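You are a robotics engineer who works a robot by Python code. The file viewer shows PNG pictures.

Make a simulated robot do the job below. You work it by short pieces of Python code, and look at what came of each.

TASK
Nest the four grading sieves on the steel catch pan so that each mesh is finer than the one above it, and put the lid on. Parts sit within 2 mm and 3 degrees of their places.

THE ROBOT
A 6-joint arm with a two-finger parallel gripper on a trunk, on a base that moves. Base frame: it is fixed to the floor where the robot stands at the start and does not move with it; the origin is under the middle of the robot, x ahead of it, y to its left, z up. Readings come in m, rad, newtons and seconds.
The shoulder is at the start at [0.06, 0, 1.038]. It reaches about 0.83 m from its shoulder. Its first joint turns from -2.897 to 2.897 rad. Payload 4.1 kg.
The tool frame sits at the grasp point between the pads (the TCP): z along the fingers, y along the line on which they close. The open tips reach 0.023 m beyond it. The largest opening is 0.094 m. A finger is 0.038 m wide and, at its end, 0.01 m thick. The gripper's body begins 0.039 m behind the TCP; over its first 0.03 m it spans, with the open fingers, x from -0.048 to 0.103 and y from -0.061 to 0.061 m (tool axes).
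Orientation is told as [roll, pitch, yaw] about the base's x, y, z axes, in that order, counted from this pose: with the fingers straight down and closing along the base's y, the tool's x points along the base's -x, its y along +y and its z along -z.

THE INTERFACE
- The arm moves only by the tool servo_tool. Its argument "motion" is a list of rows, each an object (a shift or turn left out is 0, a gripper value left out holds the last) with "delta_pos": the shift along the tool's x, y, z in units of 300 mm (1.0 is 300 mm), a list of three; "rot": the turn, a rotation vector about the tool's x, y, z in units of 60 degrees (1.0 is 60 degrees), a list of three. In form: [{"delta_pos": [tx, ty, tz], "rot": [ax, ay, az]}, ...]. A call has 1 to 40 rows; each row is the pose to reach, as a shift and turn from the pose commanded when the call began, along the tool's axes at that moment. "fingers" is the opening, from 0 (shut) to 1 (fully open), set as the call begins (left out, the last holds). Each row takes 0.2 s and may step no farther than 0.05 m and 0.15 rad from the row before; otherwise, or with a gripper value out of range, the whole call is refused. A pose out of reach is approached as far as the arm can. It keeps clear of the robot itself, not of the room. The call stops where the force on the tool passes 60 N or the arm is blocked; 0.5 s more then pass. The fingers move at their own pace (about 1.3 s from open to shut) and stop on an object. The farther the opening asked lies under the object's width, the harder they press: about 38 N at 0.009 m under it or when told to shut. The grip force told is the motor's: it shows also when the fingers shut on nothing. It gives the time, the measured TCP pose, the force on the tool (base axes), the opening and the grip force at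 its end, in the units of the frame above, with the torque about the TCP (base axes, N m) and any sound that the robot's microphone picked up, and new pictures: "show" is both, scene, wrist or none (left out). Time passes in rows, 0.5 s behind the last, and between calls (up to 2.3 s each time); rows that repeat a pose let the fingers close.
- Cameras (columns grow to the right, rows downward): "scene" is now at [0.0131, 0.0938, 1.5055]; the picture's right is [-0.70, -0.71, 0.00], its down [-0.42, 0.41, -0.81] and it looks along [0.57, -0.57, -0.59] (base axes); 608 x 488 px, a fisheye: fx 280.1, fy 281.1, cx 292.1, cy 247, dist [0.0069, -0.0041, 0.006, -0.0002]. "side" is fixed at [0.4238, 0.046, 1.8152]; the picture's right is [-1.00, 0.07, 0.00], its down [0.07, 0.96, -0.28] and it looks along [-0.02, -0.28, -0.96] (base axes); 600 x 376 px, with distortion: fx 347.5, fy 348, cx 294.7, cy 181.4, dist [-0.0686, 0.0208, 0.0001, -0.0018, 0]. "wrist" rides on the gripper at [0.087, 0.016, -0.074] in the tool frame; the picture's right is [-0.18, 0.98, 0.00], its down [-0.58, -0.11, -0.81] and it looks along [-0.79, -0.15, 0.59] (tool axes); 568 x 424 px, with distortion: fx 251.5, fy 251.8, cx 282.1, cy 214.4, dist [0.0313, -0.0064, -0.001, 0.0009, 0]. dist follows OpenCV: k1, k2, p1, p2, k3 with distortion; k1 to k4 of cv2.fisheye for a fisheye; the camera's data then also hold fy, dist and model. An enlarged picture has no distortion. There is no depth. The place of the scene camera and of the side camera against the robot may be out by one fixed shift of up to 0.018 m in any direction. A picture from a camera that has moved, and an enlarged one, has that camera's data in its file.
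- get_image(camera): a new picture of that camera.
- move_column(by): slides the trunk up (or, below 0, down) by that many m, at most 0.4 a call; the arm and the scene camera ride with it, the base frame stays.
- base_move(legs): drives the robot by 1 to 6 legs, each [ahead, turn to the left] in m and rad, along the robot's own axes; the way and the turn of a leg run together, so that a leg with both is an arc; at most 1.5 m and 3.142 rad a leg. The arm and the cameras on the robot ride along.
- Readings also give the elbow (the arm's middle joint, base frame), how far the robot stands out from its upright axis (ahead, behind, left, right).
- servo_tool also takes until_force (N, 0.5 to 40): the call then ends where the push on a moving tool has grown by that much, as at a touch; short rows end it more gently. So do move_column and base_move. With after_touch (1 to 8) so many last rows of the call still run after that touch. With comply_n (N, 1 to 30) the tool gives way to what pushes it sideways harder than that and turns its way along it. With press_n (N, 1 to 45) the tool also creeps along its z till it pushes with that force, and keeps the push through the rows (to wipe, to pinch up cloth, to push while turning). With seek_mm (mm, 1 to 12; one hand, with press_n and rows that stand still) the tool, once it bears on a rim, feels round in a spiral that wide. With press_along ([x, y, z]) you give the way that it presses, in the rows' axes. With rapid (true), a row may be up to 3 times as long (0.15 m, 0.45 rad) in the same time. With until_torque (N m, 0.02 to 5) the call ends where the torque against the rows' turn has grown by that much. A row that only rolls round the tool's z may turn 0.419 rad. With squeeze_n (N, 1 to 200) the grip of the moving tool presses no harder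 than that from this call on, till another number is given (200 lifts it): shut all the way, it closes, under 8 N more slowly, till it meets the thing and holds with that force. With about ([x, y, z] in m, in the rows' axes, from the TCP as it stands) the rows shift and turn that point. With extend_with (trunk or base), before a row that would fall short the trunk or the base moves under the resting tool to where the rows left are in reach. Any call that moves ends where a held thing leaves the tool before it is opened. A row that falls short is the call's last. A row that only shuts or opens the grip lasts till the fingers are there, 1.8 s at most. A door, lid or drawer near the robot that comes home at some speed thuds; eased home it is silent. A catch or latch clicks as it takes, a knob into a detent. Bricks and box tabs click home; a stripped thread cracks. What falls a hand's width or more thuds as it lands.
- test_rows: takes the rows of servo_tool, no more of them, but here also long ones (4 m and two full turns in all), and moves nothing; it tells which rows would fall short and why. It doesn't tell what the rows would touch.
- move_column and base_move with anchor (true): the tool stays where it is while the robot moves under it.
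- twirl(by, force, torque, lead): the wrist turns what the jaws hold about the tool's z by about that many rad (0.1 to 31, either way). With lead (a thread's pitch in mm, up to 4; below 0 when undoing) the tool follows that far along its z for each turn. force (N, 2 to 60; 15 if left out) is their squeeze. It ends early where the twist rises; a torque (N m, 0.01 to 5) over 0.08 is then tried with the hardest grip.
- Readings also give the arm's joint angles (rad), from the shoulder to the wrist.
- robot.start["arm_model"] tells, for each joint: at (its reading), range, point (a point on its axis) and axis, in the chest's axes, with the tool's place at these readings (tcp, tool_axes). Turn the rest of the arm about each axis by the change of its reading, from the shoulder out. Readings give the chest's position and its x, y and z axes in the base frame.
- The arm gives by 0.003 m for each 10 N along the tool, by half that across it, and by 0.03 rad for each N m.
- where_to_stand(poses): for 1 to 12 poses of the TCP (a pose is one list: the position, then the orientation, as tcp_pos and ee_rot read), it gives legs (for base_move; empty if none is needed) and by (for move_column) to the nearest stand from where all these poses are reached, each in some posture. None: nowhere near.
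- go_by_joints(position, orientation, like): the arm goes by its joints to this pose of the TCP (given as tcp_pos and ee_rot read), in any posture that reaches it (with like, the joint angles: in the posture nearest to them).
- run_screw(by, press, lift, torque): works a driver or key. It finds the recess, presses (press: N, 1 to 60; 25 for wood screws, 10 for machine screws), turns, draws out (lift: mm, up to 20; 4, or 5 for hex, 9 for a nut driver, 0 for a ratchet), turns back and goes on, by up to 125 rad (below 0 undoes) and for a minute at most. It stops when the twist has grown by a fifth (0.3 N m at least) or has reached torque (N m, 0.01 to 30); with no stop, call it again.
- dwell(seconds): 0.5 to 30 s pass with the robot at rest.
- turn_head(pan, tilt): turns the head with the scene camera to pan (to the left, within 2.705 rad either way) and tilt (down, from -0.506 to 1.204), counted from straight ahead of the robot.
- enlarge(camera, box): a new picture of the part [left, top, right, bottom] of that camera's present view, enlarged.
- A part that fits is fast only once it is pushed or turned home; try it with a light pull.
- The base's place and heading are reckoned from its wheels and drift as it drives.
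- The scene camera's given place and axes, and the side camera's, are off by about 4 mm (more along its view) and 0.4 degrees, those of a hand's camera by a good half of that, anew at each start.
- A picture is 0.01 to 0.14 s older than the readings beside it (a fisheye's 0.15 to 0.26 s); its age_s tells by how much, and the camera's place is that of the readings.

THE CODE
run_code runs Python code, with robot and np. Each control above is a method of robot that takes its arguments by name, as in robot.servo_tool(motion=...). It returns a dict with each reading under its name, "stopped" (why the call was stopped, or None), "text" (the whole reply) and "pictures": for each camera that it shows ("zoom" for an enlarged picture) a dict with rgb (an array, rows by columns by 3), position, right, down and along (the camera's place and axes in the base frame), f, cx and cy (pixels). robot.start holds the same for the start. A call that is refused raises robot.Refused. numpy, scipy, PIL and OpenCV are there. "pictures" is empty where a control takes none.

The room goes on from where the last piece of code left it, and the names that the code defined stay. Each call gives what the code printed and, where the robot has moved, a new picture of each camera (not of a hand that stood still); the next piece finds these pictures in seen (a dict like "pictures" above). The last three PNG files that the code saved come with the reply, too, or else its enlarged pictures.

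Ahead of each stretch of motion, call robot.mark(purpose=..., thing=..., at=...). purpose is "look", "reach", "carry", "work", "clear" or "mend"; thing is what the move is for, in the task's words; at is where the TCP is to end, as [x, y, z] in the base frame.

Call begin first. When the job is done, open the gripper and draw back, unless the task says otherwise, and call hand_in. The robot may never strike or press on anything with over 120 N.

Request:
begin()

```text
The code runs in /workdir/runs/start0.
t: 0.0
tcp_pos: [0.2097, -0.3416, 1.0885]
ee_rot: [0.0, 0.0, -0.001]
contact_force: [-0.3, 0.1, -0.3]
moment: [-0.03, 0.01, 0.01]
grip_width: 0.0939
grip_force: 0.0
joint angles: [1.157, 0.024, 0.0, 1.906, 0.0, 1.211, -1.157]
elbow: [0.0758, -0.0421, 1.3464]
trunk travel left (down, up): [-0.468, 0.122]
robot x, y, heading: [0.0006, -0.0016, 0.001]
stands out: [0.258, 0.255, 0.268, 0.402]
chest position: [-0.0008, -0.001, 1.0378]
chest axes: [[1.0, 0.0, 0.0], [0.0, 1.0, 0.0], [0.0, 0.0, 1.0]]
head pan, tilt: [-0.782, 0.63]
at 0 s; pictures: scene, wrist, side
```

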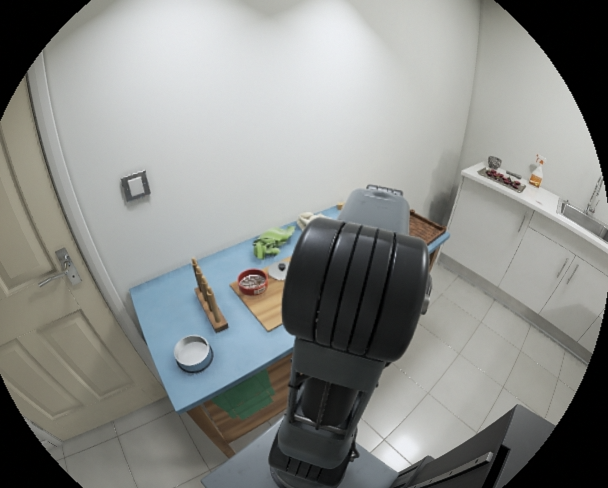

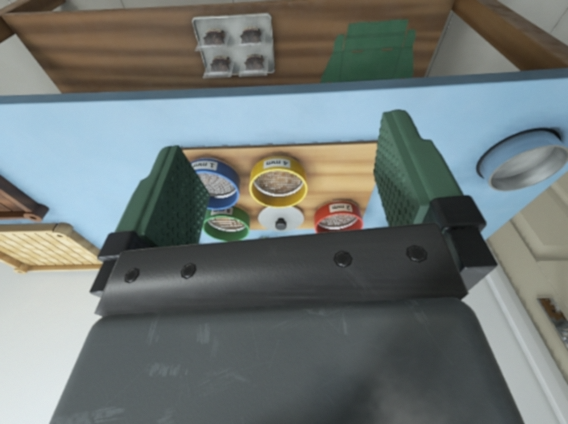

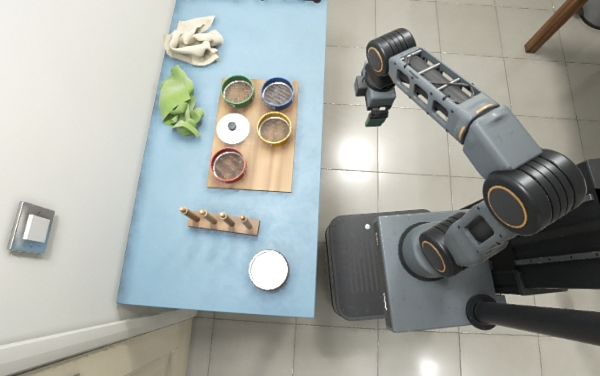

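```python
import numpy as np, cv2
from PIL import Image
print({k:(v if k not in('pictures','text') else None) for k,v in robot.start.items()})
for k,v in robot.start['pictures'].items():
    print(k,{a:(b if a!='rgb' else b.shape) for a,b in v.items()})
z1=robot.enlarge(camera='side',box=[200,65,310,200])
z2=robot.enlarge(camera='side',box=[230,235,310,305])
z3=robot.enlarge(camera='wrist',box=[180,135,380,255])
for z in (z1,z2,z3):
    print({a:(b if a!='rgb' else b.shape) for a,b in z['pictures']['zoom'].items()})
```

```text
{'stopped': None, 'text': None, 't': 0.0, 'tcp_pos': [0.2097, -0.3416, 1.0885], 'ee_rot': [0.0, 0.0, -0.001], 'contact_force': [-0.3, 0.1, -0.3], 'moment': [-0.03, 0.01, 0.01], 'grip_width': 0.0939, 'grip_force': 0.0, 'joint angles': [1.157, 0.024, 0.0, 1.906, 0.0, 1.211, -1.157], 'elbow': [0.0758, -0.0421, 1.3464], 'trunk travel left (down, up)': [-0.468, 0.122], 'robot x, y, heading': [0.0006, -0.0016, 0.001], 'stands out': [0.258, 0.255, 0.268, 0.402], 'chest position': [-0.0008, -0.001, 1.0378], 'chest axes': [[1.0, 0.0, 0.0], [0.0, 1.0, 0.0], [0.0, 0.0, 1.0]], 'head pan, tilt': [-0.782, 0.63], 'pictures': None, 'arm_model': {'at': [1.15733, 0.02478, 0.0, 1.9052, 0.0, 1.21161, -1.15733], 'range': [[-2.86234, 2.86234], [-1.46608, 2.05949], [0.0, 0.0], [0.03491, 2.56563], [-2.86234, 2.86234], [-2.00713, 2.00713], [-3.00197, 3.00197]], 'point': [[0.06, 0.0, -0.1608], [0.06, 0.0, 0.0001], [0.061, -0.0021, 0.0937], [0.0777, -0.0402, 0.3112], [0.1234, -0.1443, 0.3073], [0.2095, -0.3407, 0.2267], [0.2095, -0.3407, 0.1567]], 'axis': [[0.0, 0.0, -1.0], [0.9158, 0.4017, 0.0], [0.0, 0.0, 0.0], [0.9158, 0.4017, 0.0], [0.3761, -0.8573, -0.3516], [0.9158, 0.4017, -0.0001], [-0.0001, 0.0, -1.0]], 'slides': [False, False, False, False, False, False, False],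 'tcp': [0.2095, -0.3407, 0.0497], 'tool_axes': [[-1.0, 0.0, 0.0001], [0.0, 1.0, 0.0], [-0.0001, 0.0, -1.0]]}}
scene {'position': array([0.0131, 0.0938, 1.5055]), 'right': array([-0.7041, -0.7101,  0.    ]), 'down': array([-0.4179,  0.4144, -0.8085]), 'along': array([ 0.5741, -0.5692, -0.5886]), 'f': 280.1, 'cx': 292.1, 'cy': 247.0, 'fy': 281.1, 'dist': array([ 0.0069, -0.0041,  0.006 , -0.0002]), 'model': 'fisheye', 'age_s': 0.17, 'rgb': (488, 608, 3)}
wrist {'position': array([ 0.1216, -0.3251,  1.1611]), 'right': array([ 1.850e-01,  9.827e-01, -3.000e-04]), 'down': array([ 0.5827, -0.1094,  0.8053]), 'along': array([ 0.7914, -0.1492, -0.5929]), 'f': 251.5, 'cx': 282.1, 'cy': 214.4, 'fy': 251.8, 'dist': array([ 0.0313, -0.0064, -0.001 ,  0.0009,  0.    ]), 'model': 'radial', 'age_s': 0.043, 'rgb': (424, 568, 3)}
side {'position': array([0.4238, 0.046 , 1.8152]), 'right': array([-0.9974,  0.072 ,  0.    ]), 'down': array([ 0.0691,  0.9569, -0.2821]), 'along': array([-0.0203, -0.2814, -0.9594]), 'f': 347.5, 'cx': 294.7, 'cy': 181.4, 'fy': 348.0, 'dist': array([-0.0686,  0.0208,  0.0001, -0.0018,  0.    ]), 'model': 'radial', 'age_s': 0.026, 'rgb': (376, 600, 3)}
{'position': array([0.4238, 0.046 , 1.8152]), 'right': array([-0.9974,  0.072 ,  0.    ]), 'down': array([ 0.0691,  0.9569, -0.2821]), 'along': array([-0.0203, -0.2814, -0.9594]), 'f': 961.1, 'cx': 410.9, 'cy': 325.0, 'age_s': 0.026, 'rgb': (377, 600, 3)}
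{'position': array([0.4238, 0.046 , 1.8152]), 'right': array([-0.9974,  0.072 ,  0.    ]), 'down': array([ 0.0691,  0.9569, -0.2821]), 'along': array([-0.0203, -0.2814, -0.9594]), 'f': 1841.8, 'cx': 431.7, 'cy': -284.1, 'age_s': 0.026, 'rgb': (377, 600, 3)}
{'position': array([ 0.1216, -0.3251,  1.1611]), 'right': array([ 1.850e-01,  9.827e-01, -3.000e-04]), 'down': array([ 0.5827, -0.1094,  0.8053]), 'along': array([ 0.7914, -0.1492, -0.5929]), 'f': 717.8, 'cx': 290.2, 'cy': 265.5, 'age_s': 0.043, 'rgb': (421, 568, 3)}
at 0 s; pictures: 002_zoom.png, 003_zoom.png, 004_zoom.png
```

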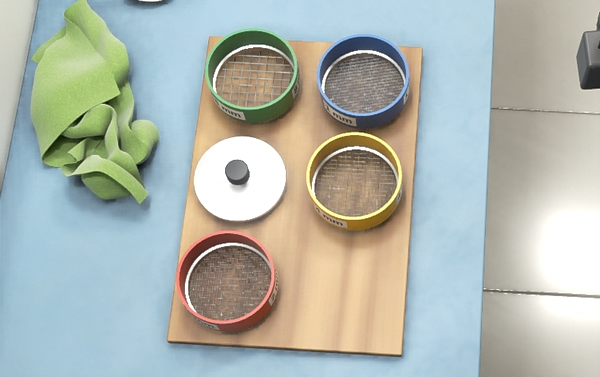

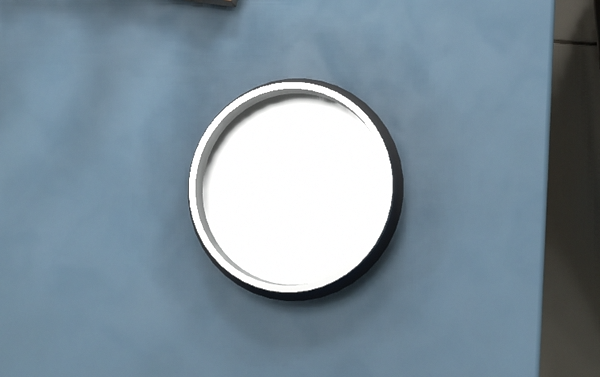

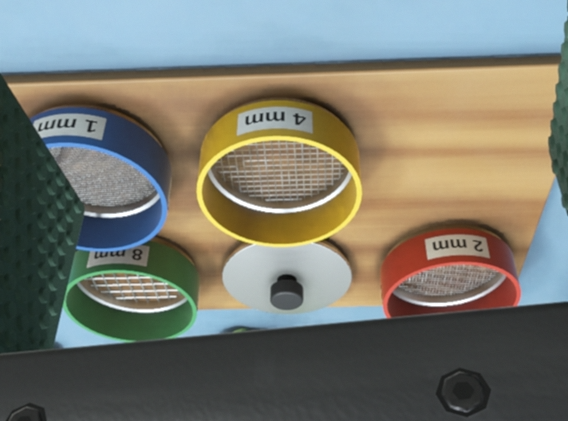

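```python
import os
def zoom(cam,box,name=None):
    z=robot.enlarge(camera=cam,box=box)['pictures']['zoom']
    if name: Image.fromarray(z['rgb']).save(name)
    return z
Z={}
Z['s_pan']=zoom('scene',[163,325,227,382],'s_pan.png')
Z['w_pan']=zoom('wrist',[465,115,568,205],'w_pan.png')
Z['s_red']=zoom('scene',[225,250,300,310],'s_red.png')
print(os.listdir('.'))
```

```text
['now.json', '.link', 's_pan.png', '.new', '.mark', '.shown', 's_red.png', 'w_pan.png', 'printed.txt', 'pics']
at 0 s; pictures: s_pan.png, w_pan.png, s_red.png
```

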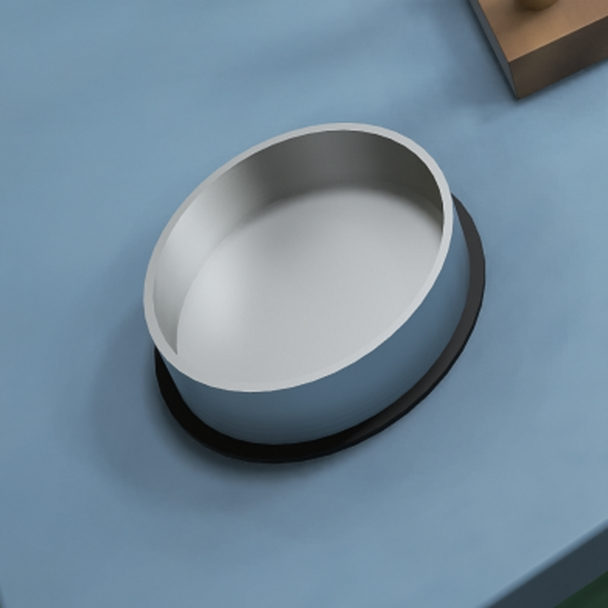

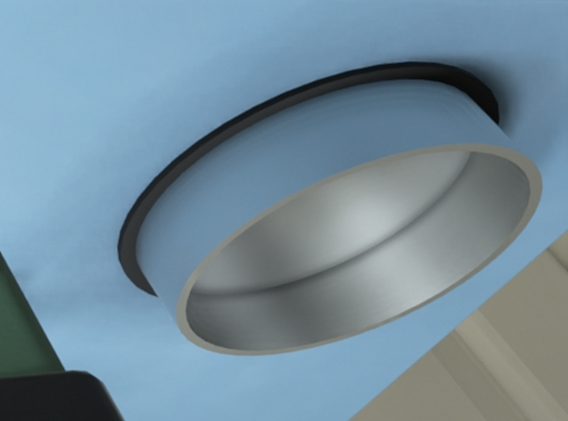

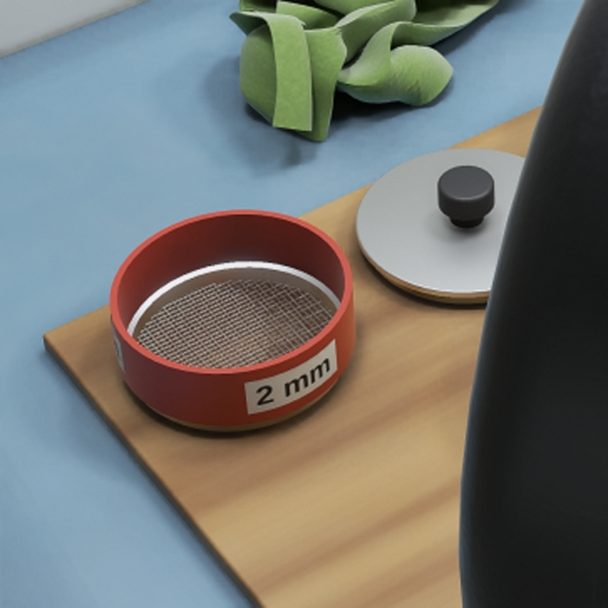

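```python
Z['d_pan']=z2['pictures']['zoom']
def sbox(c,w=50): 
    h=w*376/600
    return [c[0]-w,c[1]-h,c[0]+w,c[1]+h]
Z['d_gb']=zoom('side',sbox((257,93)),'d_gb.png')
Z['d_ly']=zoom('side',sbox((254,128)),'d_ly.png')
Z['d_red']=zoom('side',sbox((235,165)),'d_red.png')
for k,z in Z.items(): print(k,{a:(b if a!='rgb' else b.shape) for a,b in z.items()})
```

```text
s_pan {'position': array([0.0131, 0.0938, 1.5055]), 'right': array([-0.7041, -0.7101,  0.    ]), 'down': array([-0.4179,  0.4144, -0.8085]), 'along': array([ 0.5741, -0.5692, -0.5886]), 'f': 2035.0, 'cx': 1102.1, 'cy': -565.3, 'age_s': 0.17, 'rgb': (608, 608, 3)}
w_pan {'position': array([ 0.1216, -0.3251,  1.1611]), 'right': array([ 1.850e-01,  9.827e-01, -3.000e-04]), 'down': array([ 0.5827, -0.1094,  0.8053]), 'along': array([ 0.7914, -0.1492, -0.5929]), 'f': 1198.9, 'cx': -787.9, 'cy': 463.0, 'age_s': 0.043, 'rgb': (421, 568, 3)}
s_red {'position': array([0.0131, 0.0938, 1.5055]), 'right': array([-0.7041, -0.7101,  0.    ]), 'down': array([-0.4179,  0.4144, -0.8085]), 'along': array([ 0.5741, -0.5692, -0.5886]), 'f': 2193.2, 'cx': 544.5, 'cy': 37.5, 'age_s': 0.17, 'rgb': (608, 608, 3)}
d_pan {'position': array([0.4238, 0.046 , 1.8152]), 'right': array([-0.9974,  0.072 ,  0.    ]), 'down': array([ 0.0691,  0.9569, -0.2821]), 'along': array([-0.0203, -0.2814, -0.9594]), 'f': 1841.8, 'cx': 431.7, 'cy': -284.1, 'age_s': 0.026, 'rgb': (377, 600, 3)}
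d_gb {'position': array([0.4238, 0.046 , 1.8152]), 'right': array([-0.9974,  0.072 ,  0.    ]), 'down': array([ 0.0691,  0.9569, -0.2821]), 'along': array([-0.0203, -0.2814, -0.9594]), 'f': 2054.0, 'cx': 524.6, 'cy': 714.3, 'age_s': 0.026, 'rgb': (377, 600, 3)}
d_ly {'position': array([0.4238, 0.046 , 1.8152]), 'right': array([-0.9974,  0.072 ,  0.    ]), 'down': array([ 0.0691,  0.9569, -0.2821]), 'along': array([-0.0203, -0.2814, -0.9594]), 'f': 2070.9, 'cx': 544.2, 'cy': 508.0, 'age_s': 0.026, 'rgb': (377, 600, 3)}
d_red {'position': array([0.4238, 0.046 , 1.8152]), 'right': array([-0.9974,  0.072 ,  0.    ]), 'down': array([ 0.0691,  0.9569, -0.2821]), 'along': array([-0.0203, -0.2814, -0.9594]), 'f': 2070.9, 'cx': 657.7, 'cy': 286.7, 'age_s': 0.026, 'rgb': (377, 600, 3)}
at 0 s; pictures: d_gb.png, d_ly.png, d_red.png
```

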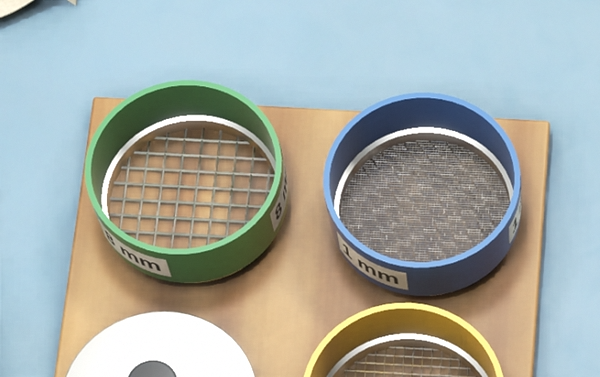

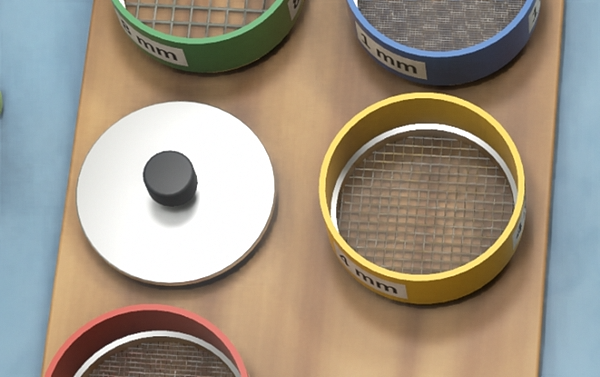

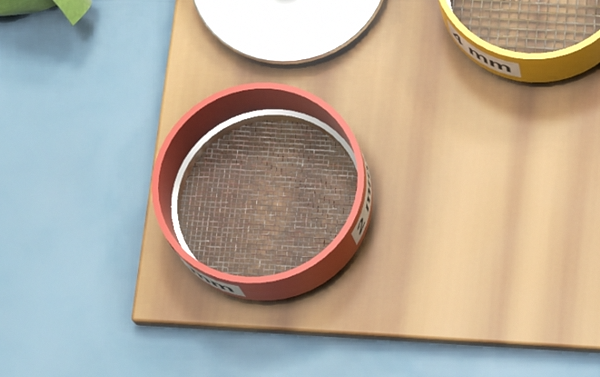

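```python
Z['w_y']=zoom('wrist',[232,150,332,240],'w_y.png')
Z['w_r']=zoom('wrist',[290,180,385,250],'w_r.png')
Z['w_bg']=zoom('wrist',[175,150,275,245],'w_bg.png')
```

```text
at 0 s; pictures: w_y.png, w_r.png, w_bg.png
```

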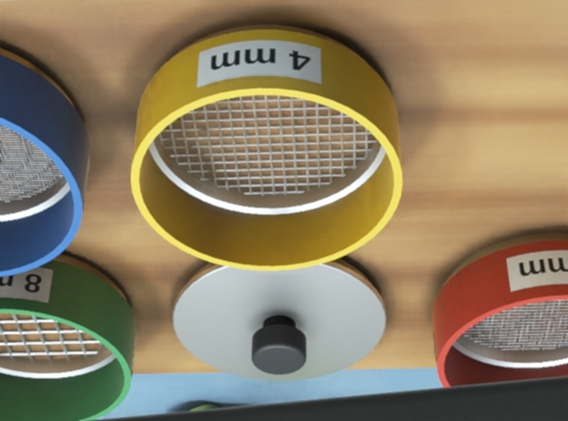

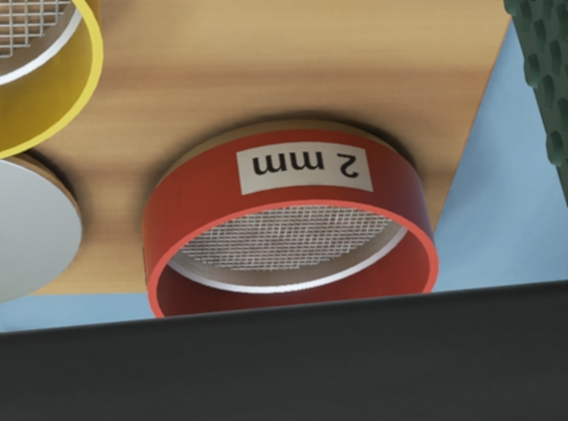

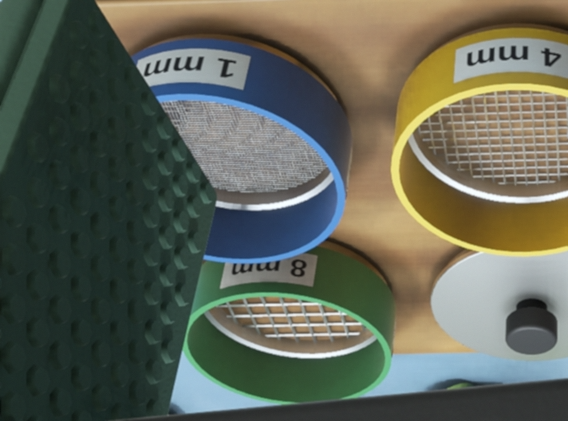

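```python
def ray(z,u,v):
    d=z['along']+z['right']*(u-z['cx'])/z['f']+z['down']*(v-z['cy'])/z.get('fy',z['f'])
    return np.array(z['position']),d/np.linalg.norm(d)
def proj(z,P):
    P=np.atleast_2d(P)-z['position']
    a=P@z['along']
    return np.stack([z['cx']+z['f']*(P@z['right'])/a, z['cy']+z.get('fy',z['f'])*(P@z['down'])/a],1)
def tri(obs):
    A=np.zeros((3,3));b=np.zeros(3);rs=[]
    for z,u,v in obs:
        o,d=ray(z,u,v);M=np.eye(3)-np.outer(d,d);A+=M;b+=M@o;rs.append((o,M))
    p=np.linalg.solve(A,b)
    return p,[np.linalg.norm(M@(p-o)) for o,M in rs]
def onz(z,u,v,h):
    o,d=ray(z,u,v);return o+d*(h-o[2])/d[2]
np.set_printoptions(precision=4,suppress=True)
print('pan',tri([(Z['s_pan'],298.5,257),(Z['w_pan'],359,250),(Z['d_pan'],290,187)]))
print('pan',tri([(Z['w_pan'],359,250),(Z['d_pan'],290,187)]))
print('pan',tri([(Z['s_pan'],298.5,257),(Z['w_pan'],359,250)]))
print('red',tri([(Z['s_red'],232,292),(Z['w_r'],293,279),(Z['d_red'],259,183)]))
print('yel',tri([(Z['w_y'],267,180),(Z['d_ly'],421.5,187)]))
print('knob',tri([(Z['w_y'],279,355),(Z['d_ly'],168,173),(Z['s_red'],466,182)]))
print('green',tri([(Z['w_bg'],287,348),(Z['d_gb'],184,167)]))
for k,(a,b) in {'d_pan':((188,187),(393,187)),'d_ly':((319,187),(524,187))}.items():
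    print(np.linalg.norm(onz(Z[k],*a,0.8)-onz(Z[k],*b,0.8)))
```

```text
pan (array([0.4901, 0.0096, 0.8571]), [np.float64(0.005784123552675072), np.float64(0.008893307205350745), np.float64(0.0037502216809715857)])
pan (array([0.4887, 0.0108, 0.8527]), [np.float64(0.005914906523592757), np.float64(0.005914906523592764)])
pan (array([0.4873, 0.0105, 0.8587]), [np.float64(0.007186890859450254), np.float64(0.007186890859450307)])
red (array([ 0.5916, -0.2945,  0.8667]), [np.float64(0.00593574296098182), np.float64(0.008974358399824228), np.float64(0.003722744163014547)])
yel (array([ 0.4516, -0.3998,  0.8594]), [np.float64(0.00667594452500898), np.float64(0.006675944525008887)])
knob (array([ 0.5804, -0.4197,  0.8587]), [np.float64(0.010269350017988139), np.float64(0.004093712358045072), np.float64(0.007224347230813728)])
green (array([ 0.5609, -0.5409,  0.8569]), [np.float64(0.006226592014509382), np.float64(0.006226592014509269)])
0.10953882969173856
0.10974983954892253
at 0 s; pictures: none, as the robot has not moved
```

```python
from scipy.optimize import least_squares
from scipy.ndimage import map_coordinates, gaussian_filter
from scipy.spatial.transform import Rotation as Rot
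Z['d_rack']=zoom('side',sbox((222,220)),'d_rack.png')
Z['s_rack']=zoom('scene',[175,250,245,340],'s_rack.png')
Z['d_base']=zoom('side',[290,170,600,376],'d_base.png')
```

```text
at 0 s; pictures: d_rack.png, s_rack.png, d_base.png
```

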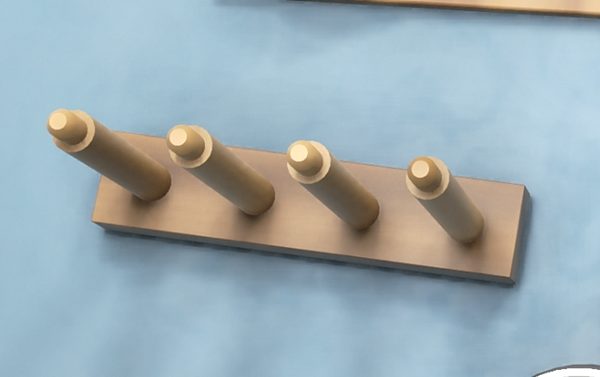

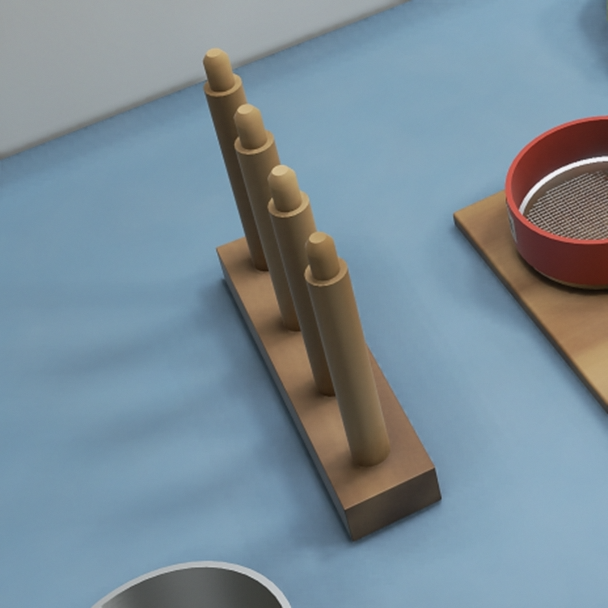

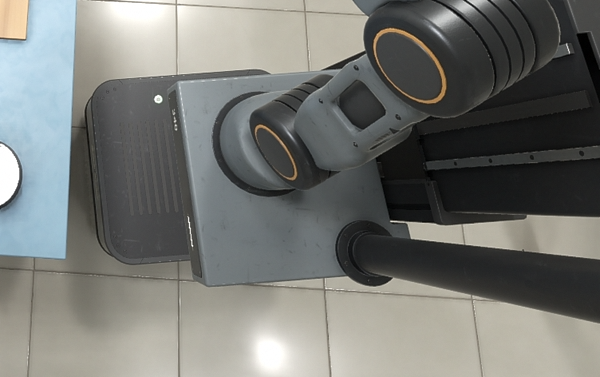

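```python
for a,b in [((57,121),(215,52)),((179,136),(246,108)),((301,153),(281,170)),((423,169),(318,237))]:
    print('peg',tri([(Z['d_rack'],*a),(Z['s_rack'],*b)]))
print('rack corner',tri([(Z['d_rack'],512,277),(Z['s_rack'],344,507)]))
print('board corner',tri([(Z['d_red'],132,321),(Z['s_red'],44,335)]))

def circ(c,r,th,R=None):
    P=np.stack([r*np.cos(th),r*np.sin(th),0*th],1)
    if R is not None: P=P@R.T
    return P+np.array(c)
def edges(z,c,r,win=4,n=180,R=None,thr=6,sign=0,ang=None,sig=0.7):
    img=np.stack([gaussian_filter(z['rgb'][...,i].astype(float),sig) for i in range(3)],-1)
    th=np.linspace(0,2*np.pi,n,endpoint=False) if ang is None else np.linspace(ang[0],ang[1],n)
    p=proj(z,circ(c,r,th,R));p2=proj(z,circ(c,r,th+1e-3,R));t=p2-p;t/=np.linalg.norm(t,axis=1)[:,None]
    nn=np.stack([t[:,1],-t[:,0]],1);pc=proj(z,c)[0];nn*=np.sign(((p-pc)*nn).sum(1))[:,None]
    s=np.arange(-win-1,win+1.01,0.25);out=[]
    H,W=img.shape[:2]
    for i in range(len(th)):
        q=p[i]+s[:,None]*nn[i]
        if q.min()<1 or q[:,0].max()>W-2 or q[:,1].max()>H-2: continue
        v=np.stack([map_coordinates(img[...,k],[q[:,1],q[:,0]],order=1) for k in range(3)],1)
        d=(v[4:]-v[:-4]);g=np.linalg.norm(d,axis=1);ss=s[2:-2]
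        if sign: g=g*(np.sign(d.sum(1))==sign)
        j=g.argmax()
        if g[j]<thr or j<2 or j>len(g)-3: continue
        lo,hi=max(0,j-4),min(len(g),j+5);w=np.maximum(g[lo:hi]-0.6*g[j],0)
        out.append(p[i]+nn[i]*(w*ss[lo:hi]).sum()/w.sum())
    return np.array(out).reshape(-1,2)
def cres(z,pts,c,r,R=None):
    # pixel distance of pts from the projected circle
    if len(pts)==0: return np.zeros(0)
    Rm=np.eye(3) if R is None else R
    d=z['along']+np.outer((pts[:,0]-z['cx'])/z['f'],z['right'])+np.outer((pts[:,1]-z['cy'])/z.get('fy',z['f']),z['down'])
    o=(np.array(z['position'])-c)@Rm;d=d@Rm
    P=o+d*(-o[2]/d[:,2])[:,None];th=np.arctan2(P[:,1],P[:,0])
    p=proj(z,circ(c,r,th,R));p2=proj(z,circ(c,r,th+1e-3,R));t=p2-p;t/=np.linalg.norm(t,axis=1)[:,None]
    return (pts-p)[:,0]*t[:,1]-(pts-p)[:,1]*t[:,0]
def fit_pts(z,pts,h):
    P=np.array([onz(z,u,v,h) for u,v in pts])
    A=np.c_[2*P[:,:2],np.ones(len(P))];s=np.linalg.lstsq(A,(P[:,:2]**2).sum(1),rcond=None)[0]
    return np.array([s[0],s[1],h]),np.sqrt(s[2]+s[0]**2+s[1]**2)
def refine(z,c,r,wins=(3,2,1.5),**kw):
    c=np.array(c,float)
    for w in wins:
        pts=edges(z,c,r,w,**kw)
        s=least_squares(lambda x:cres(z,pts,np.array([x[0],x[1],c[2]]),x[2]),[c[0],c[1],r],loss='cauchy',f_scale=0.4,x_scale=1e-3)
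        c[:2]=s.x[:2];r=s.x[2]
    res=cres(z,pts,c,r);good=np.abs(res)<0.8
    return c,r,pts[good],res[good].std()
def overlay(z,circs,name,pts=None,sc=2):
    im=cv2.resize(z['rgb'],None,fx=sc,fy=sc,interpolation=cv2.INTER_CUBIC).copy()
    for cc in circs:
        c,r=cc[:2];R=cc[2] if len(cc)>2 else None
        p=(proj(z,circ(c,r,np.linspace(0,2*np.pi,90),R))+0.5)*sc-0.5
        for q in p: cv2.circle(im,(int(q[0]*16),int(q[1]*16)),16,(255,0,255),-1,cv2.LINE_AA,4)
    if pts is not None:
        for q in (pts+0.5)*sc-0.5: cv2.circle(im,(int(q[0]*16),int(q[1]*16)),12,(0,255,255),-1,cv2.LINE_AA,4)
    if name: Image.fromarray(im).save(name)
    return im
H0=0.86
init={('pan','d_pan'):[(188,187),(393,187),(290,82),(290,292)],
('pan','s_pan'):[(144,305),(453,212),(345,123),(252,392)],
('pan','w_pan'):[(176,310),(542,190),(478,143),(245,355)],
('red','d_red'):[(152,187),(367,180),(262,83),(255,283)],
('red','s_red'):[(110,300),(354,283),(240,210),(222,374)],
('red','w_r'):[(147,290),(438,270),(305,199)],
('yel','d_ly'):[(319,187),(524,187),(422,93),(421,280)],
('yel','w_y'):[(131,180),(403,180),(267,89),(267,271)],
('grn','d_gb'):[(85,170),(283,165),(187,80),(180,254)],
('grn','w_bg'):[(184,343),(392,353),(280,292),(290,404)],
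('blu','d_gb'):[(323,180),(521,180),(422,93),(421,267)],
('blu','w_bg'):[(346,198),(185,94),(250,264),(290,125)],
('lid','d_ly'):[(76,195),(274,187),(178,101),(172,283)],
('lid','w_y'):[(173,317),(386,320),(280,380),(215,268)],
('lid','s_red'):[(357,220),(470,149),(470,294)]}
E={}
for (o,k),p in init.items():
    c,r=fit_pts(Z[k],p,H0 if o!='lid' else H0-0.03)
    c,r,pts,sd=refine(Z[k],c,r)
    E[o,k,'o']=pts
    s=f'{o} {k} {c} r={r:.4f} n={len(pts)} sd={sd:.2f}'
    if o!='lid':
        c2,r2,pts2,sd2=refine(Z[k],c,r-0.003,wins=(2,1.5))
        E[o,k,'i']=pts2
        s+=f' | in {c2} r={r2:.4f} n={len(pts2)} sd={sd2:.2f}'
    print(s)
```

```text
peg (array([ 0.686 , -0.1463,  0.9923]), [np.float64(9.591507535871605e-05), np.float64(9.591507535869513e-05)])
peg (array([ 0.6363, -0.1358,  0.9934]), [np.float64(0.0003025033414203776), np.float64(0.00030250334142031306)])
peg (array([ 0.5871, -0.1254,  0.9935]), [np.float64(0.00016709988196654383), np.float64(0.00016709988196647648)])
peg (array([ 0.5381, -0.115 ,  0.9942]), [np.float64(0.00038052982280271604), np.float64(0.00038052982280276305)])
rack corner (array([ 0.5174, -0.0881,  0.8583]), [np.float64(0.0004048671196728124), np.float64(0.00040486711967287404)])
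board corner (array([ 0.6609, -0.2415,  0.8384]), [np.float64(4.746105850216988e-05), np.float64(4.746105850199637e-05)])
pan d_pan [0.4922 0.006  0.86  ] r=0.0513 n=180 sd=0.13 | in [0.4921 0.0061 0.86  ] r=0.0480 n=114 sd=0.18
pan s_pan [0.4973 0.0062 0.86  ] r=0.0512 n=179 sd=0.14 | in [0.4973 0.0063 0.86  ] r=0.0481 n=117 sd=0.17
pan w_pan [0.4796 0.0051 0.86  ] r=0.0498 n=180 sd=0.35 | in [0.4797 0.0052 0.86  ] r=0.0468 n=145 sd=0.35
red d_red [ 0.5945 -0.3019  0.86  ] r=0.0518 n=166 sd=0.16 | in [ 0.5945 -0.3019  0.86  ] r=0.0486 n=169 sd=0.17
red s_red [ 0.6077 -0.305   0.86  ] r=0.0520 n=176 sd=0.13 | in [ 0.6078 -0.305   0.86  ] r=0.0489 n=169 sd=0.21
red w_r [ 0.5923 -0.2897  0.86  ] r=0.0515 n=101 sd=0.26 | in [ 0.5927 -0.2896  0.86  ] r=0.0484 n=86 sd=0.35
yel d_ly [ 0.4531 -0.4079  0.86  ] r=0.0518 n=180 sd=0.12 | in [ 0.4531 -0.4079  0.86  ] r=0.0486 n=172 sd=0.15
yel w_y [ 0.4506 -0.3942  0.86  ] r=0.0515 n=177 sd=0.23 | in [ 0.4506 -0.3942  0.86  ] r=0.0482 n=175 sd=0.26
grn d_gb [ 0.5612 -0.5471  0.86  ] r=0.0518 n=169 sd=0.16 | in [ 0.5612 -0.5472  0.86  ] r=0.0486 n=176 sd=0.18
grn w_bg [ 0.5562 -0.5311  0.86  ] r=0.0495 n=117 sd=0.38 | in [ 0.5563 -0.5329  0.86  ] r=0.0480 n=147 sd=0.24
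blu d_gb [ 0.4365 -0.5305  0.86  ] r=0.0518 n=180 sd=0.17 | in [ 0.4365 -0.5305  0.86  ] r=0.0486 n=170 sd=0.18
blu w_bg [ 0.433  -0.5159  0.86  ] r=0.0514 n=111 sd=0.20 | in [ 0.4331 -0.5156  0.86  ] r=0.0479 n=108 sd=0.25
lid d_ly [ 0.5817 -0.4282  0.83  ] r=0.0513 n=180 sd=0.18
lid w_y [ 0.5812 -0.4146  0.83  ] r=0.0514 n=152 sd=0.35
lid s_red [ 0.5959 -0.4325  0.83  ] r=0.0518 n=109 sd=0.25
at 0 s; pictures: none, as the robot has not moved
```

```python
names=['pan','red','yel','grn','blu','lid']
def adj(z,dp,dr):
    R=Rot.from_rotvec(dr).as_matrix()
    w=dict(z);w['position']=np.array(z['position'])+dp
    for a in('right','down','along'): w[a]=R@z[a]
    return w
def unpack(x):
    xy=x[:12].reshape(6,2);zp,zs,zl,ro,ri,rl=x[12:18];sh=x[18:21];cams=x[21:39].reshape(3,6)
    return xy,zp,zs,zl,ro,ri,rl,sh,cams
def f(x):
    xy,zp,zs,zl,ro,ri,rl,sh,cams=unpack(x);out=[]
    for (o,k,w),pts in E.items():
        if (o,k,w)==('grn','w_bg','o'): continue
        i='dsw'.index(k[0]);z=adj(Z[k],cams[i,:3]+(sh if i<2 else 0),cams[i,3:])
        c=np.r_[xy[names.index(o)],{'pan':zp,'lid':zl}.get(o,zs)]
        out.append(cres(z,pts,c,rl if o=='lid' else ro if w=='o' else ri)/0.25/4)
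    out.append((cams[:,:3]/np.array([[.004],[.004],[.002]])).ravel());out.append((cams[:,3:]/np.array([[.005],[.005],[.003]])).ravel());out.append(sh/0.012)
    return np.concatenate(out)
x0=np.r_[.49,.01,.59,-.29,.45,-.394,.556,-.53,.433,-.516,.58,-.414,.85,.86,.83,.0515,.0483,.0515,np.zeros(21)]
s=least_squares(f,x0,x_scale=1e-3)
xy,zp,zs,zl,ro,ri,rl,sh,cams=unpack(s.x)
sd=np.sqrt(np.diag(np.linalg.inv(s.jac.T@s.jac)))
print(dict(zip(names,xy)));print(zp,zs,zl,ro,ri,rl,sh);print(cams);print(sd[:21])
def ZC(k):
    i='dsw'.index(k[0]);return adj(Z[k],cams[i,:3]+(sh if i<2 else 0),cams[i,3:])
print('knob',tri([(ZC('w_y'),279,355),(ZC('d_ly'),168,173),(ZC('s_red'),466,182)]))
print('board corner',tri([(ZC('d_red'),132,321),(ZC('s_red'),44,335)]))
for a,b in [((57,121),(215,52)),((423,169),(318,237))]:
    print('peg',tri([(ZC('d_rack'),*a),(ZC('s_rack'),*b)]))
print('table edge',onz(ZC('d_base'),75,0,0.82),onz(ZC('d_base'),66,257,0.82))
print('base', [onz(ZC('d_base'),*p,0.3) for p in [(88,105),(100,245),(110,82),(125,265)]])
P0={n:np.r_[xy[i],{'pan':zp,'lid':zl}.get(n,zs)] for i,n in enumerate(names)}
poses=[[P0[n][0],P0[n][1]+0.05,0.865,0,0,0] for n in('blu','red','yel','grn')]+[[*P0['lid'][:2],0.86,0,0,0],[P0['pan'][0],P0['pan'][1]+0.05,0.9,0,0,0],[P0['pan'][0],P0['pan'][1]+0.05,1.07,0,0,0],[P0['grn'][0],P0['grn'][1]+0.05,0.96,0,0,0]]
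print(robot.where_to_stand(poses=[[float(a) for a in p] for p in poses])['text'])
```

```text
{'pan': array([0.4897, 0.013 ]), 'red': array([ 0.5891, -0.291 ]), 'yel': array([ 0.4491, -0.3951]), 'grn': array([ 0.5555, -0.5334]), 'blu': array([ 0.4323, -0.5162]), 'lid': array([ 0.5758, -0.4147])}
0.8506248027081791 0.8629348746192147 0.8356187875302763 0.05116367477006116 0.047979869125968806 0.05066394370279507 [-0.0066  0.0083 -0.0095]
[[ 0.0001  0.0003 -0.0005 -0.0015 -0.0044 -0.0028]
 [-0.0008  0.0006 -0.0006 -0.0026 -0.0002 -0.001 ]
 [ 0.0002 -0.0002  0.0003 -0.005  -0.0011  0.0012]]
[0.0041 0.0038 0.0049 0.0022 0.0037 0.0022 0.0046 0.0031 0.0036 0.0029
 0.0048 0.0024 0.0037 0.0036 0.0038 0.0005 0.0005 0.0005 0.0035 0.0049
 0.0055]
knob (array([ 0.576 , -0.4151,  0.8547]), [np.float64(0.0012698270309049705), np.float64(0.00021200186311727092), np.float64(0.0011023208381972097)])
board corner (array([ 0.6594, -0.2377,  0.823 ]), [np.float64(0.0004772677886153765), np.float64(0.0004772677886153655)])
peg (array([ 0.6841, -0.1412,  0.9786]), [np.float64(0.00036158394206428667), np.float64(0.00036158394206430846)])
peg (array([ 0.5353, -0.1094,  0.9802]), [np.float64(6.779166073189906e-05), np.float64(6.77916607319586e-05)])
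table edge [ 0.3226 -0.2672  0.82  ] [0.3758 0.1445 0.82  ]
base [array([ 0.2665, -0.1585,  0.3   ]), array([0.2718, 0.1716, 0.3   ]), array([ 0.205 , -0.2124,  0.3   ]), array([0.2184, 0.2195, 0.3   ])]
legs: [[0.0, -1.25], [0.2372, 0.0], [0.0, 1.25]]
by: 0.0
at 0 s; pictures: scene, wrist, side
```

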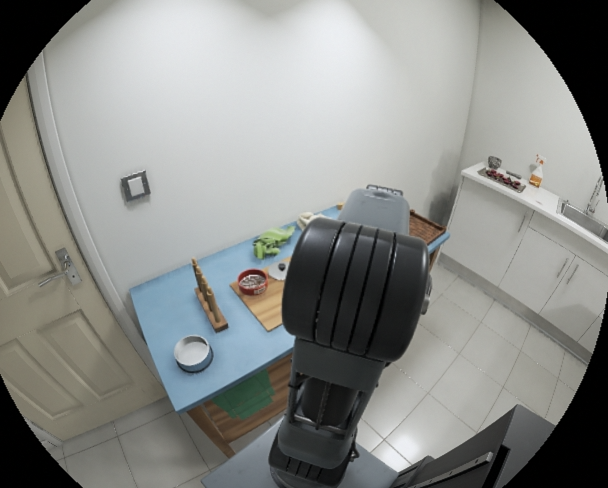

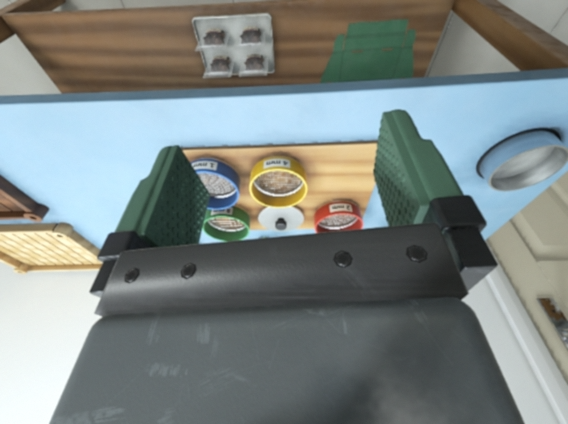

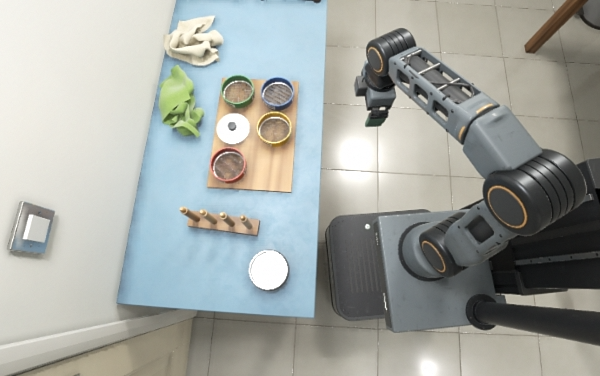

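```python
Z['s_leg']=zoom('scene',[160,350,310,480],'s_leg.png')
Z['w_leg']=zoom('wrist',[300,0,568,130],'w_leg.png')
zb=ZC('d_base')
print('post',onz(zb,365,252,0.86),'shoulder base',onz(zb,262,143,0.86))
print('chest corners',[onz(zb,*p,0.86) for p in [(176,82),(205,285),(410,270)]])
```

```text
post [-0.0612  0.1667  0.86  ] shoulder base [ 0.0607 -0.0005  0.86  ]
chest corners [array([ 0.1794, -0.1051,  0.86  ]), array([0.18  , 0.1936, 0.86  ]), array([-0.1208,  0.1957,  0.86  ])]
at 0 s; pictures: s_leg.png, w_leg.png
```

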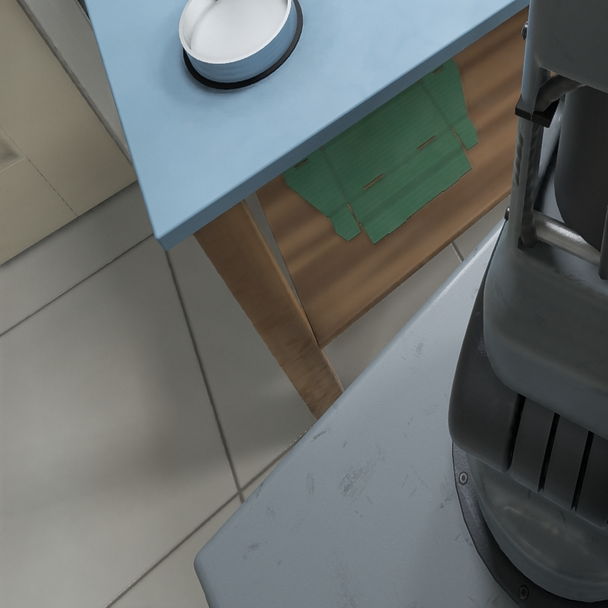

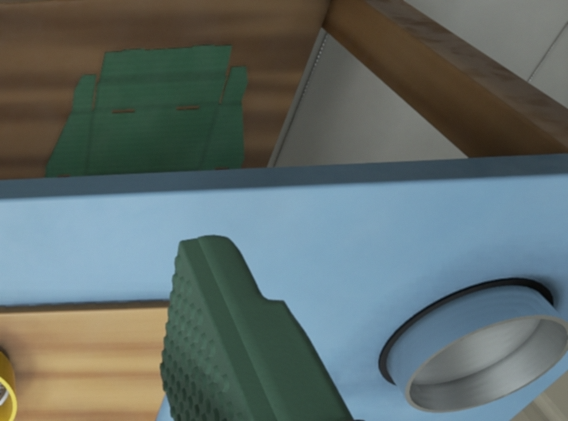

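```python
p1=tri([(ZC('s_leg'),375,244),(ZC('w_leg'),231,45)]);p2=tri([(ZC('s_leg'),471,168),(ZC('w_leg'),105,52)])
print(p1,p2)
h=(p1[0][2]+p2[0][2])/2
print('shelf edge',onz(ZC('s_leg'),320,346,h),onz(ZC('s_leg'),508,192,h))
print('table corner',onz(ZC('s_leg'),157,239,0.815),onz(ZC('d_base'),66,257,0.815),onz(ZC('d_base'),75,0,0.815))
def drive(legs):
    x=y=t=0
    for a,b in legs:
        for i in range(100):
            x+=a/100*np.cos(t+b/200);y+=a/100*np.sin(t+b/200);t+=b/100
    return x,y,t
for legs in ([[0,-1.0],[.09,0]],[[0,-1.3],[.13,0]],[[0,-1.5],[.14,.55]],[[0,-1.55],[.17,.6]],[[0,-1.1],[.11,0]]):
    x,y,t=drive(legs);S=np.array([x+.06*np.cos(t),y+.06*np.sin(t)])
    la=-0.128-t
    ext=.198*abs(np.cos(la))+.16*abs(np.sin(la))+.06;ch=.18*np.cos(la)+.195*np.sin(la)
    d=(0.357+.129*y-x)*.992
    print(legs,np.round([x,y,t],3),'base gap to top edge %.3f chest gap %.3f'%(d-ext,d-ch),{n:round(float(np.linalg.norm(P0[n][:2]+[0,0.05*(n!='lid')]-S)),3) for n in names},'pan dir',np.degrees(np.arctan2(.063-S[1],.49-S[0])-t).round(), 'tcp dist',np.linalg.norm(S-[.21,-.342]).round(3))
```

```text
(array([ 0.4387, -0.0319,  0.2955]), [np.float64(0.0006806013600208738), np.float64(0.0006806013600209278)]) (array([ 0.4187, -0.1926,  0.2916]), [np.float64(3.697721241609464e-05), np.float64(3.697721241608539e-05)])
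shelf edge [0.3959 0.083  0.2935] [ 0.3553 -0.2091  0.2935]
table corner [0.3755 0.1472 0.815 ] [0.3756 0.1449 0.815 ] [ 0.3221 -0.2689  0.815 ]
[[0, -1.0], [0.09, 0]] [ 0.049 -0.076 -1.   ] base gap to top edge -0.014 chest gap 0.031 {'pan': 0.45, 'red': 0.521, 'yel': 0.428, 'grn': 0.594, 'blu': 0.489, 'lid': 0.573} pan dir 82.0 tcp dist 0.251
[[0, -1.3], [0.13, 0]] [ 0.035 -0.125 -1.3  ] base gap to top edge 0.019 chest gap 0.054 {'pan': 0.503, 'red': 0.541, 'yel': 0.43, 'grn': 0.587, 'blu': 0.475, 'lid': 0.574} pan dir 104.0 tcp dist 0.225
[[0, -1.5], [0.14, 0.55]] [ 0.047 -0.13  -0.95 ] base gap to top edge -0.021 chest gap 0.026 {'pan': 0.474, 'red': 0.511, 'yel': 0.403, 'grn': 0.563, 'blu': 0.453, 'lid': 0.547} pan dir 85.0 tcp dist 0.208
[[0, -1.55], [0.17, 0.6]] [ 0.053 -0.159 -0.95 ] base gap to top edge -0.031 chest gap 0.016 {'pan': 0.485, 'red': 0.503, 'yel': 0.387, 'grn': 0.543, 'blu': 0.431, 'lid': 0.53} pan dir 88.0 tcp dist 0.182
[[0, -1.1], [0.11, 0]] [ 0.05  -0.098 -1.1  ] base gap to top edge -0.012 chest gap 0.030 {'pan': 0.465, 'red': 0.52, 'yel': 0.419, 'grn': 0.582, 'blu': 0.475, 'lid': 0.564} pan dir 90.0 tcp dist 0.232
at 0 s; pictures: none, as the robot has not moved
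```

```python
def fit_zr(obs,cxy,z0,r0,fixr=None):
    def f(x): return np.concatenate([cres(z,np.array(p,float),np.r_[cxy,x[0]],fixr or x[1]) for z,p in obs])
    s=least_squares(f,[z0,r0],x_scale=1e-3);return s.x,np.abs(s.fun).max()
cy_=P0['yel'][:2];cr=P0['red'][:2]
print('rim',zs)
print('ledge inner y',fit_zr([(ZC('w_y'),[(267,207),(200,194),(335,194),(160,158),(378,156)]),(ZC('d_ly'),[(425,129),(337,205),(517,200)])],cy_,0.835,0.045))
print('ledge outer y',fit_zr([(ZC('w_y'),[(267,215),(200,201),(335,201)]),(ZC('d_ly'),[(425,123)])],cy_,0.835,0.045,fixr=ri))
print('wall bottom red',fit_zr([(ZC('s_red'),[(215,427),(150,407),(300,410)]),(ZC('w_r'),[(300,129),(220,146),(380,144)]),(ZC('d_red'),[(265,301)])],cr,0.83,0.05,fixr=ro))
print('skirt bottom red',fit_zr([(ZC('s_red'),[(215,432)]),(ZC('w_r'),[(300,119),(220,137),(380,137)])],cr,0.823,0.047,fixr=0.047))
a=overlay(ZC('s_red'),[(P0['red'],ro),(P0['red']-[0,0,.033],ro),(P0['red']-[0,0,.040],.047)],'a.png')
a=overlay(ZC('w_r'),[(P0['red'],ro),(P0['red']-[0,0,.033],ro),(P0['red']-[0,0,.040],.047)],'b.png')
```

```text
rim 0.8629348746192147
ledge inner y (array([0.8332, 0.0463]), np.float64(2.340923335542653))
ledge outer y (array([0.8358, 0.045 ]), np.float64(0.7289292545738463))
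wall bottom red (array([0.8329, 0.05  ]), np.float64(2.34199489205769))
skirt bottom red (array([0.8253, 0.047 ]), np.float64(2.2979028434935738))
at 0 s; pictures: a.png, b.png
```

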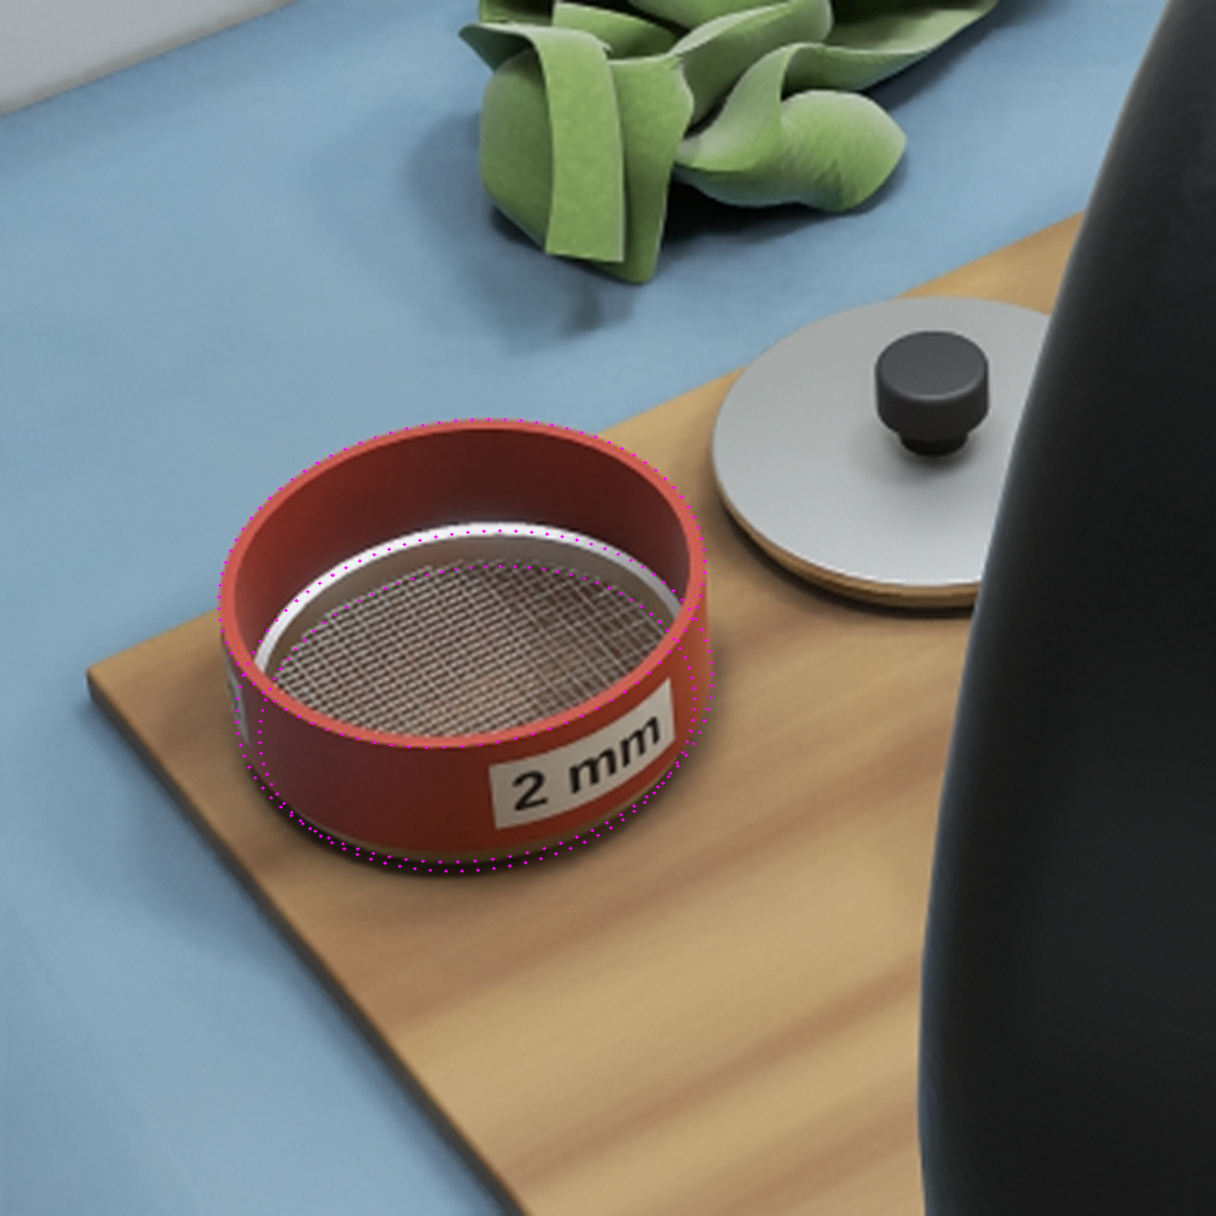

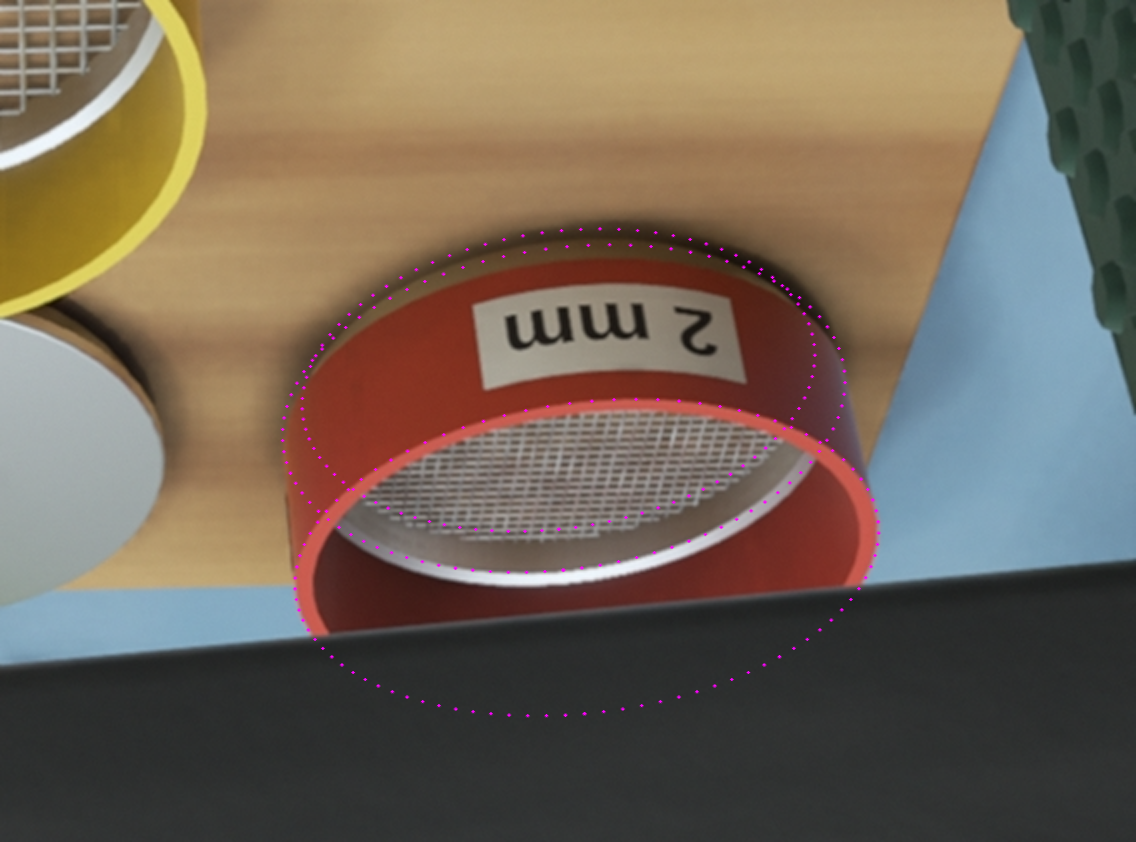

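```python
robot.mark(purpose='reach',thing='1 mm grading sieve',at=[0.21,-0.342,1.089])
last=robot.base_move(legs=[[0,-1.0],[0.07,0]],anchor=True)
print(last['text'])
```

```text
t: 10.1
tcp_pos: [0.2033, -0.3423, 1.0886]
ee_rot: [-0.003, -0.004, -0.014]
contact_force: [0.0, 0.8, -0.2]
moment: [-0.03, -0.02, 0.01]
grip_width: 0.0939
grip_force: 0.0
joint angles: [0.047, -0.307, 0.0, 2.229, 0.002, 1.215, -1.04]
elbow: [0.0361, -0.0589, 1.3482]
trunk travel left (down, up): [-0.468, 0.122]
robot x, y, heading: [0.0365, -0.0565, -1.004]
stands out: [0.391, 0.255, 0.268, 0.268]
chest position: [0.0364, -0.057, 1.0384]
chest axes: [[0.5346, -0.8451, 0.0005], [0.8451, 0.5346, 0.0], [-0.0002, 0.0004, 1.0]]
head pan, tilt: [-0.782, 0.63]
at 10 s; pictures: scene, wrist, side
```

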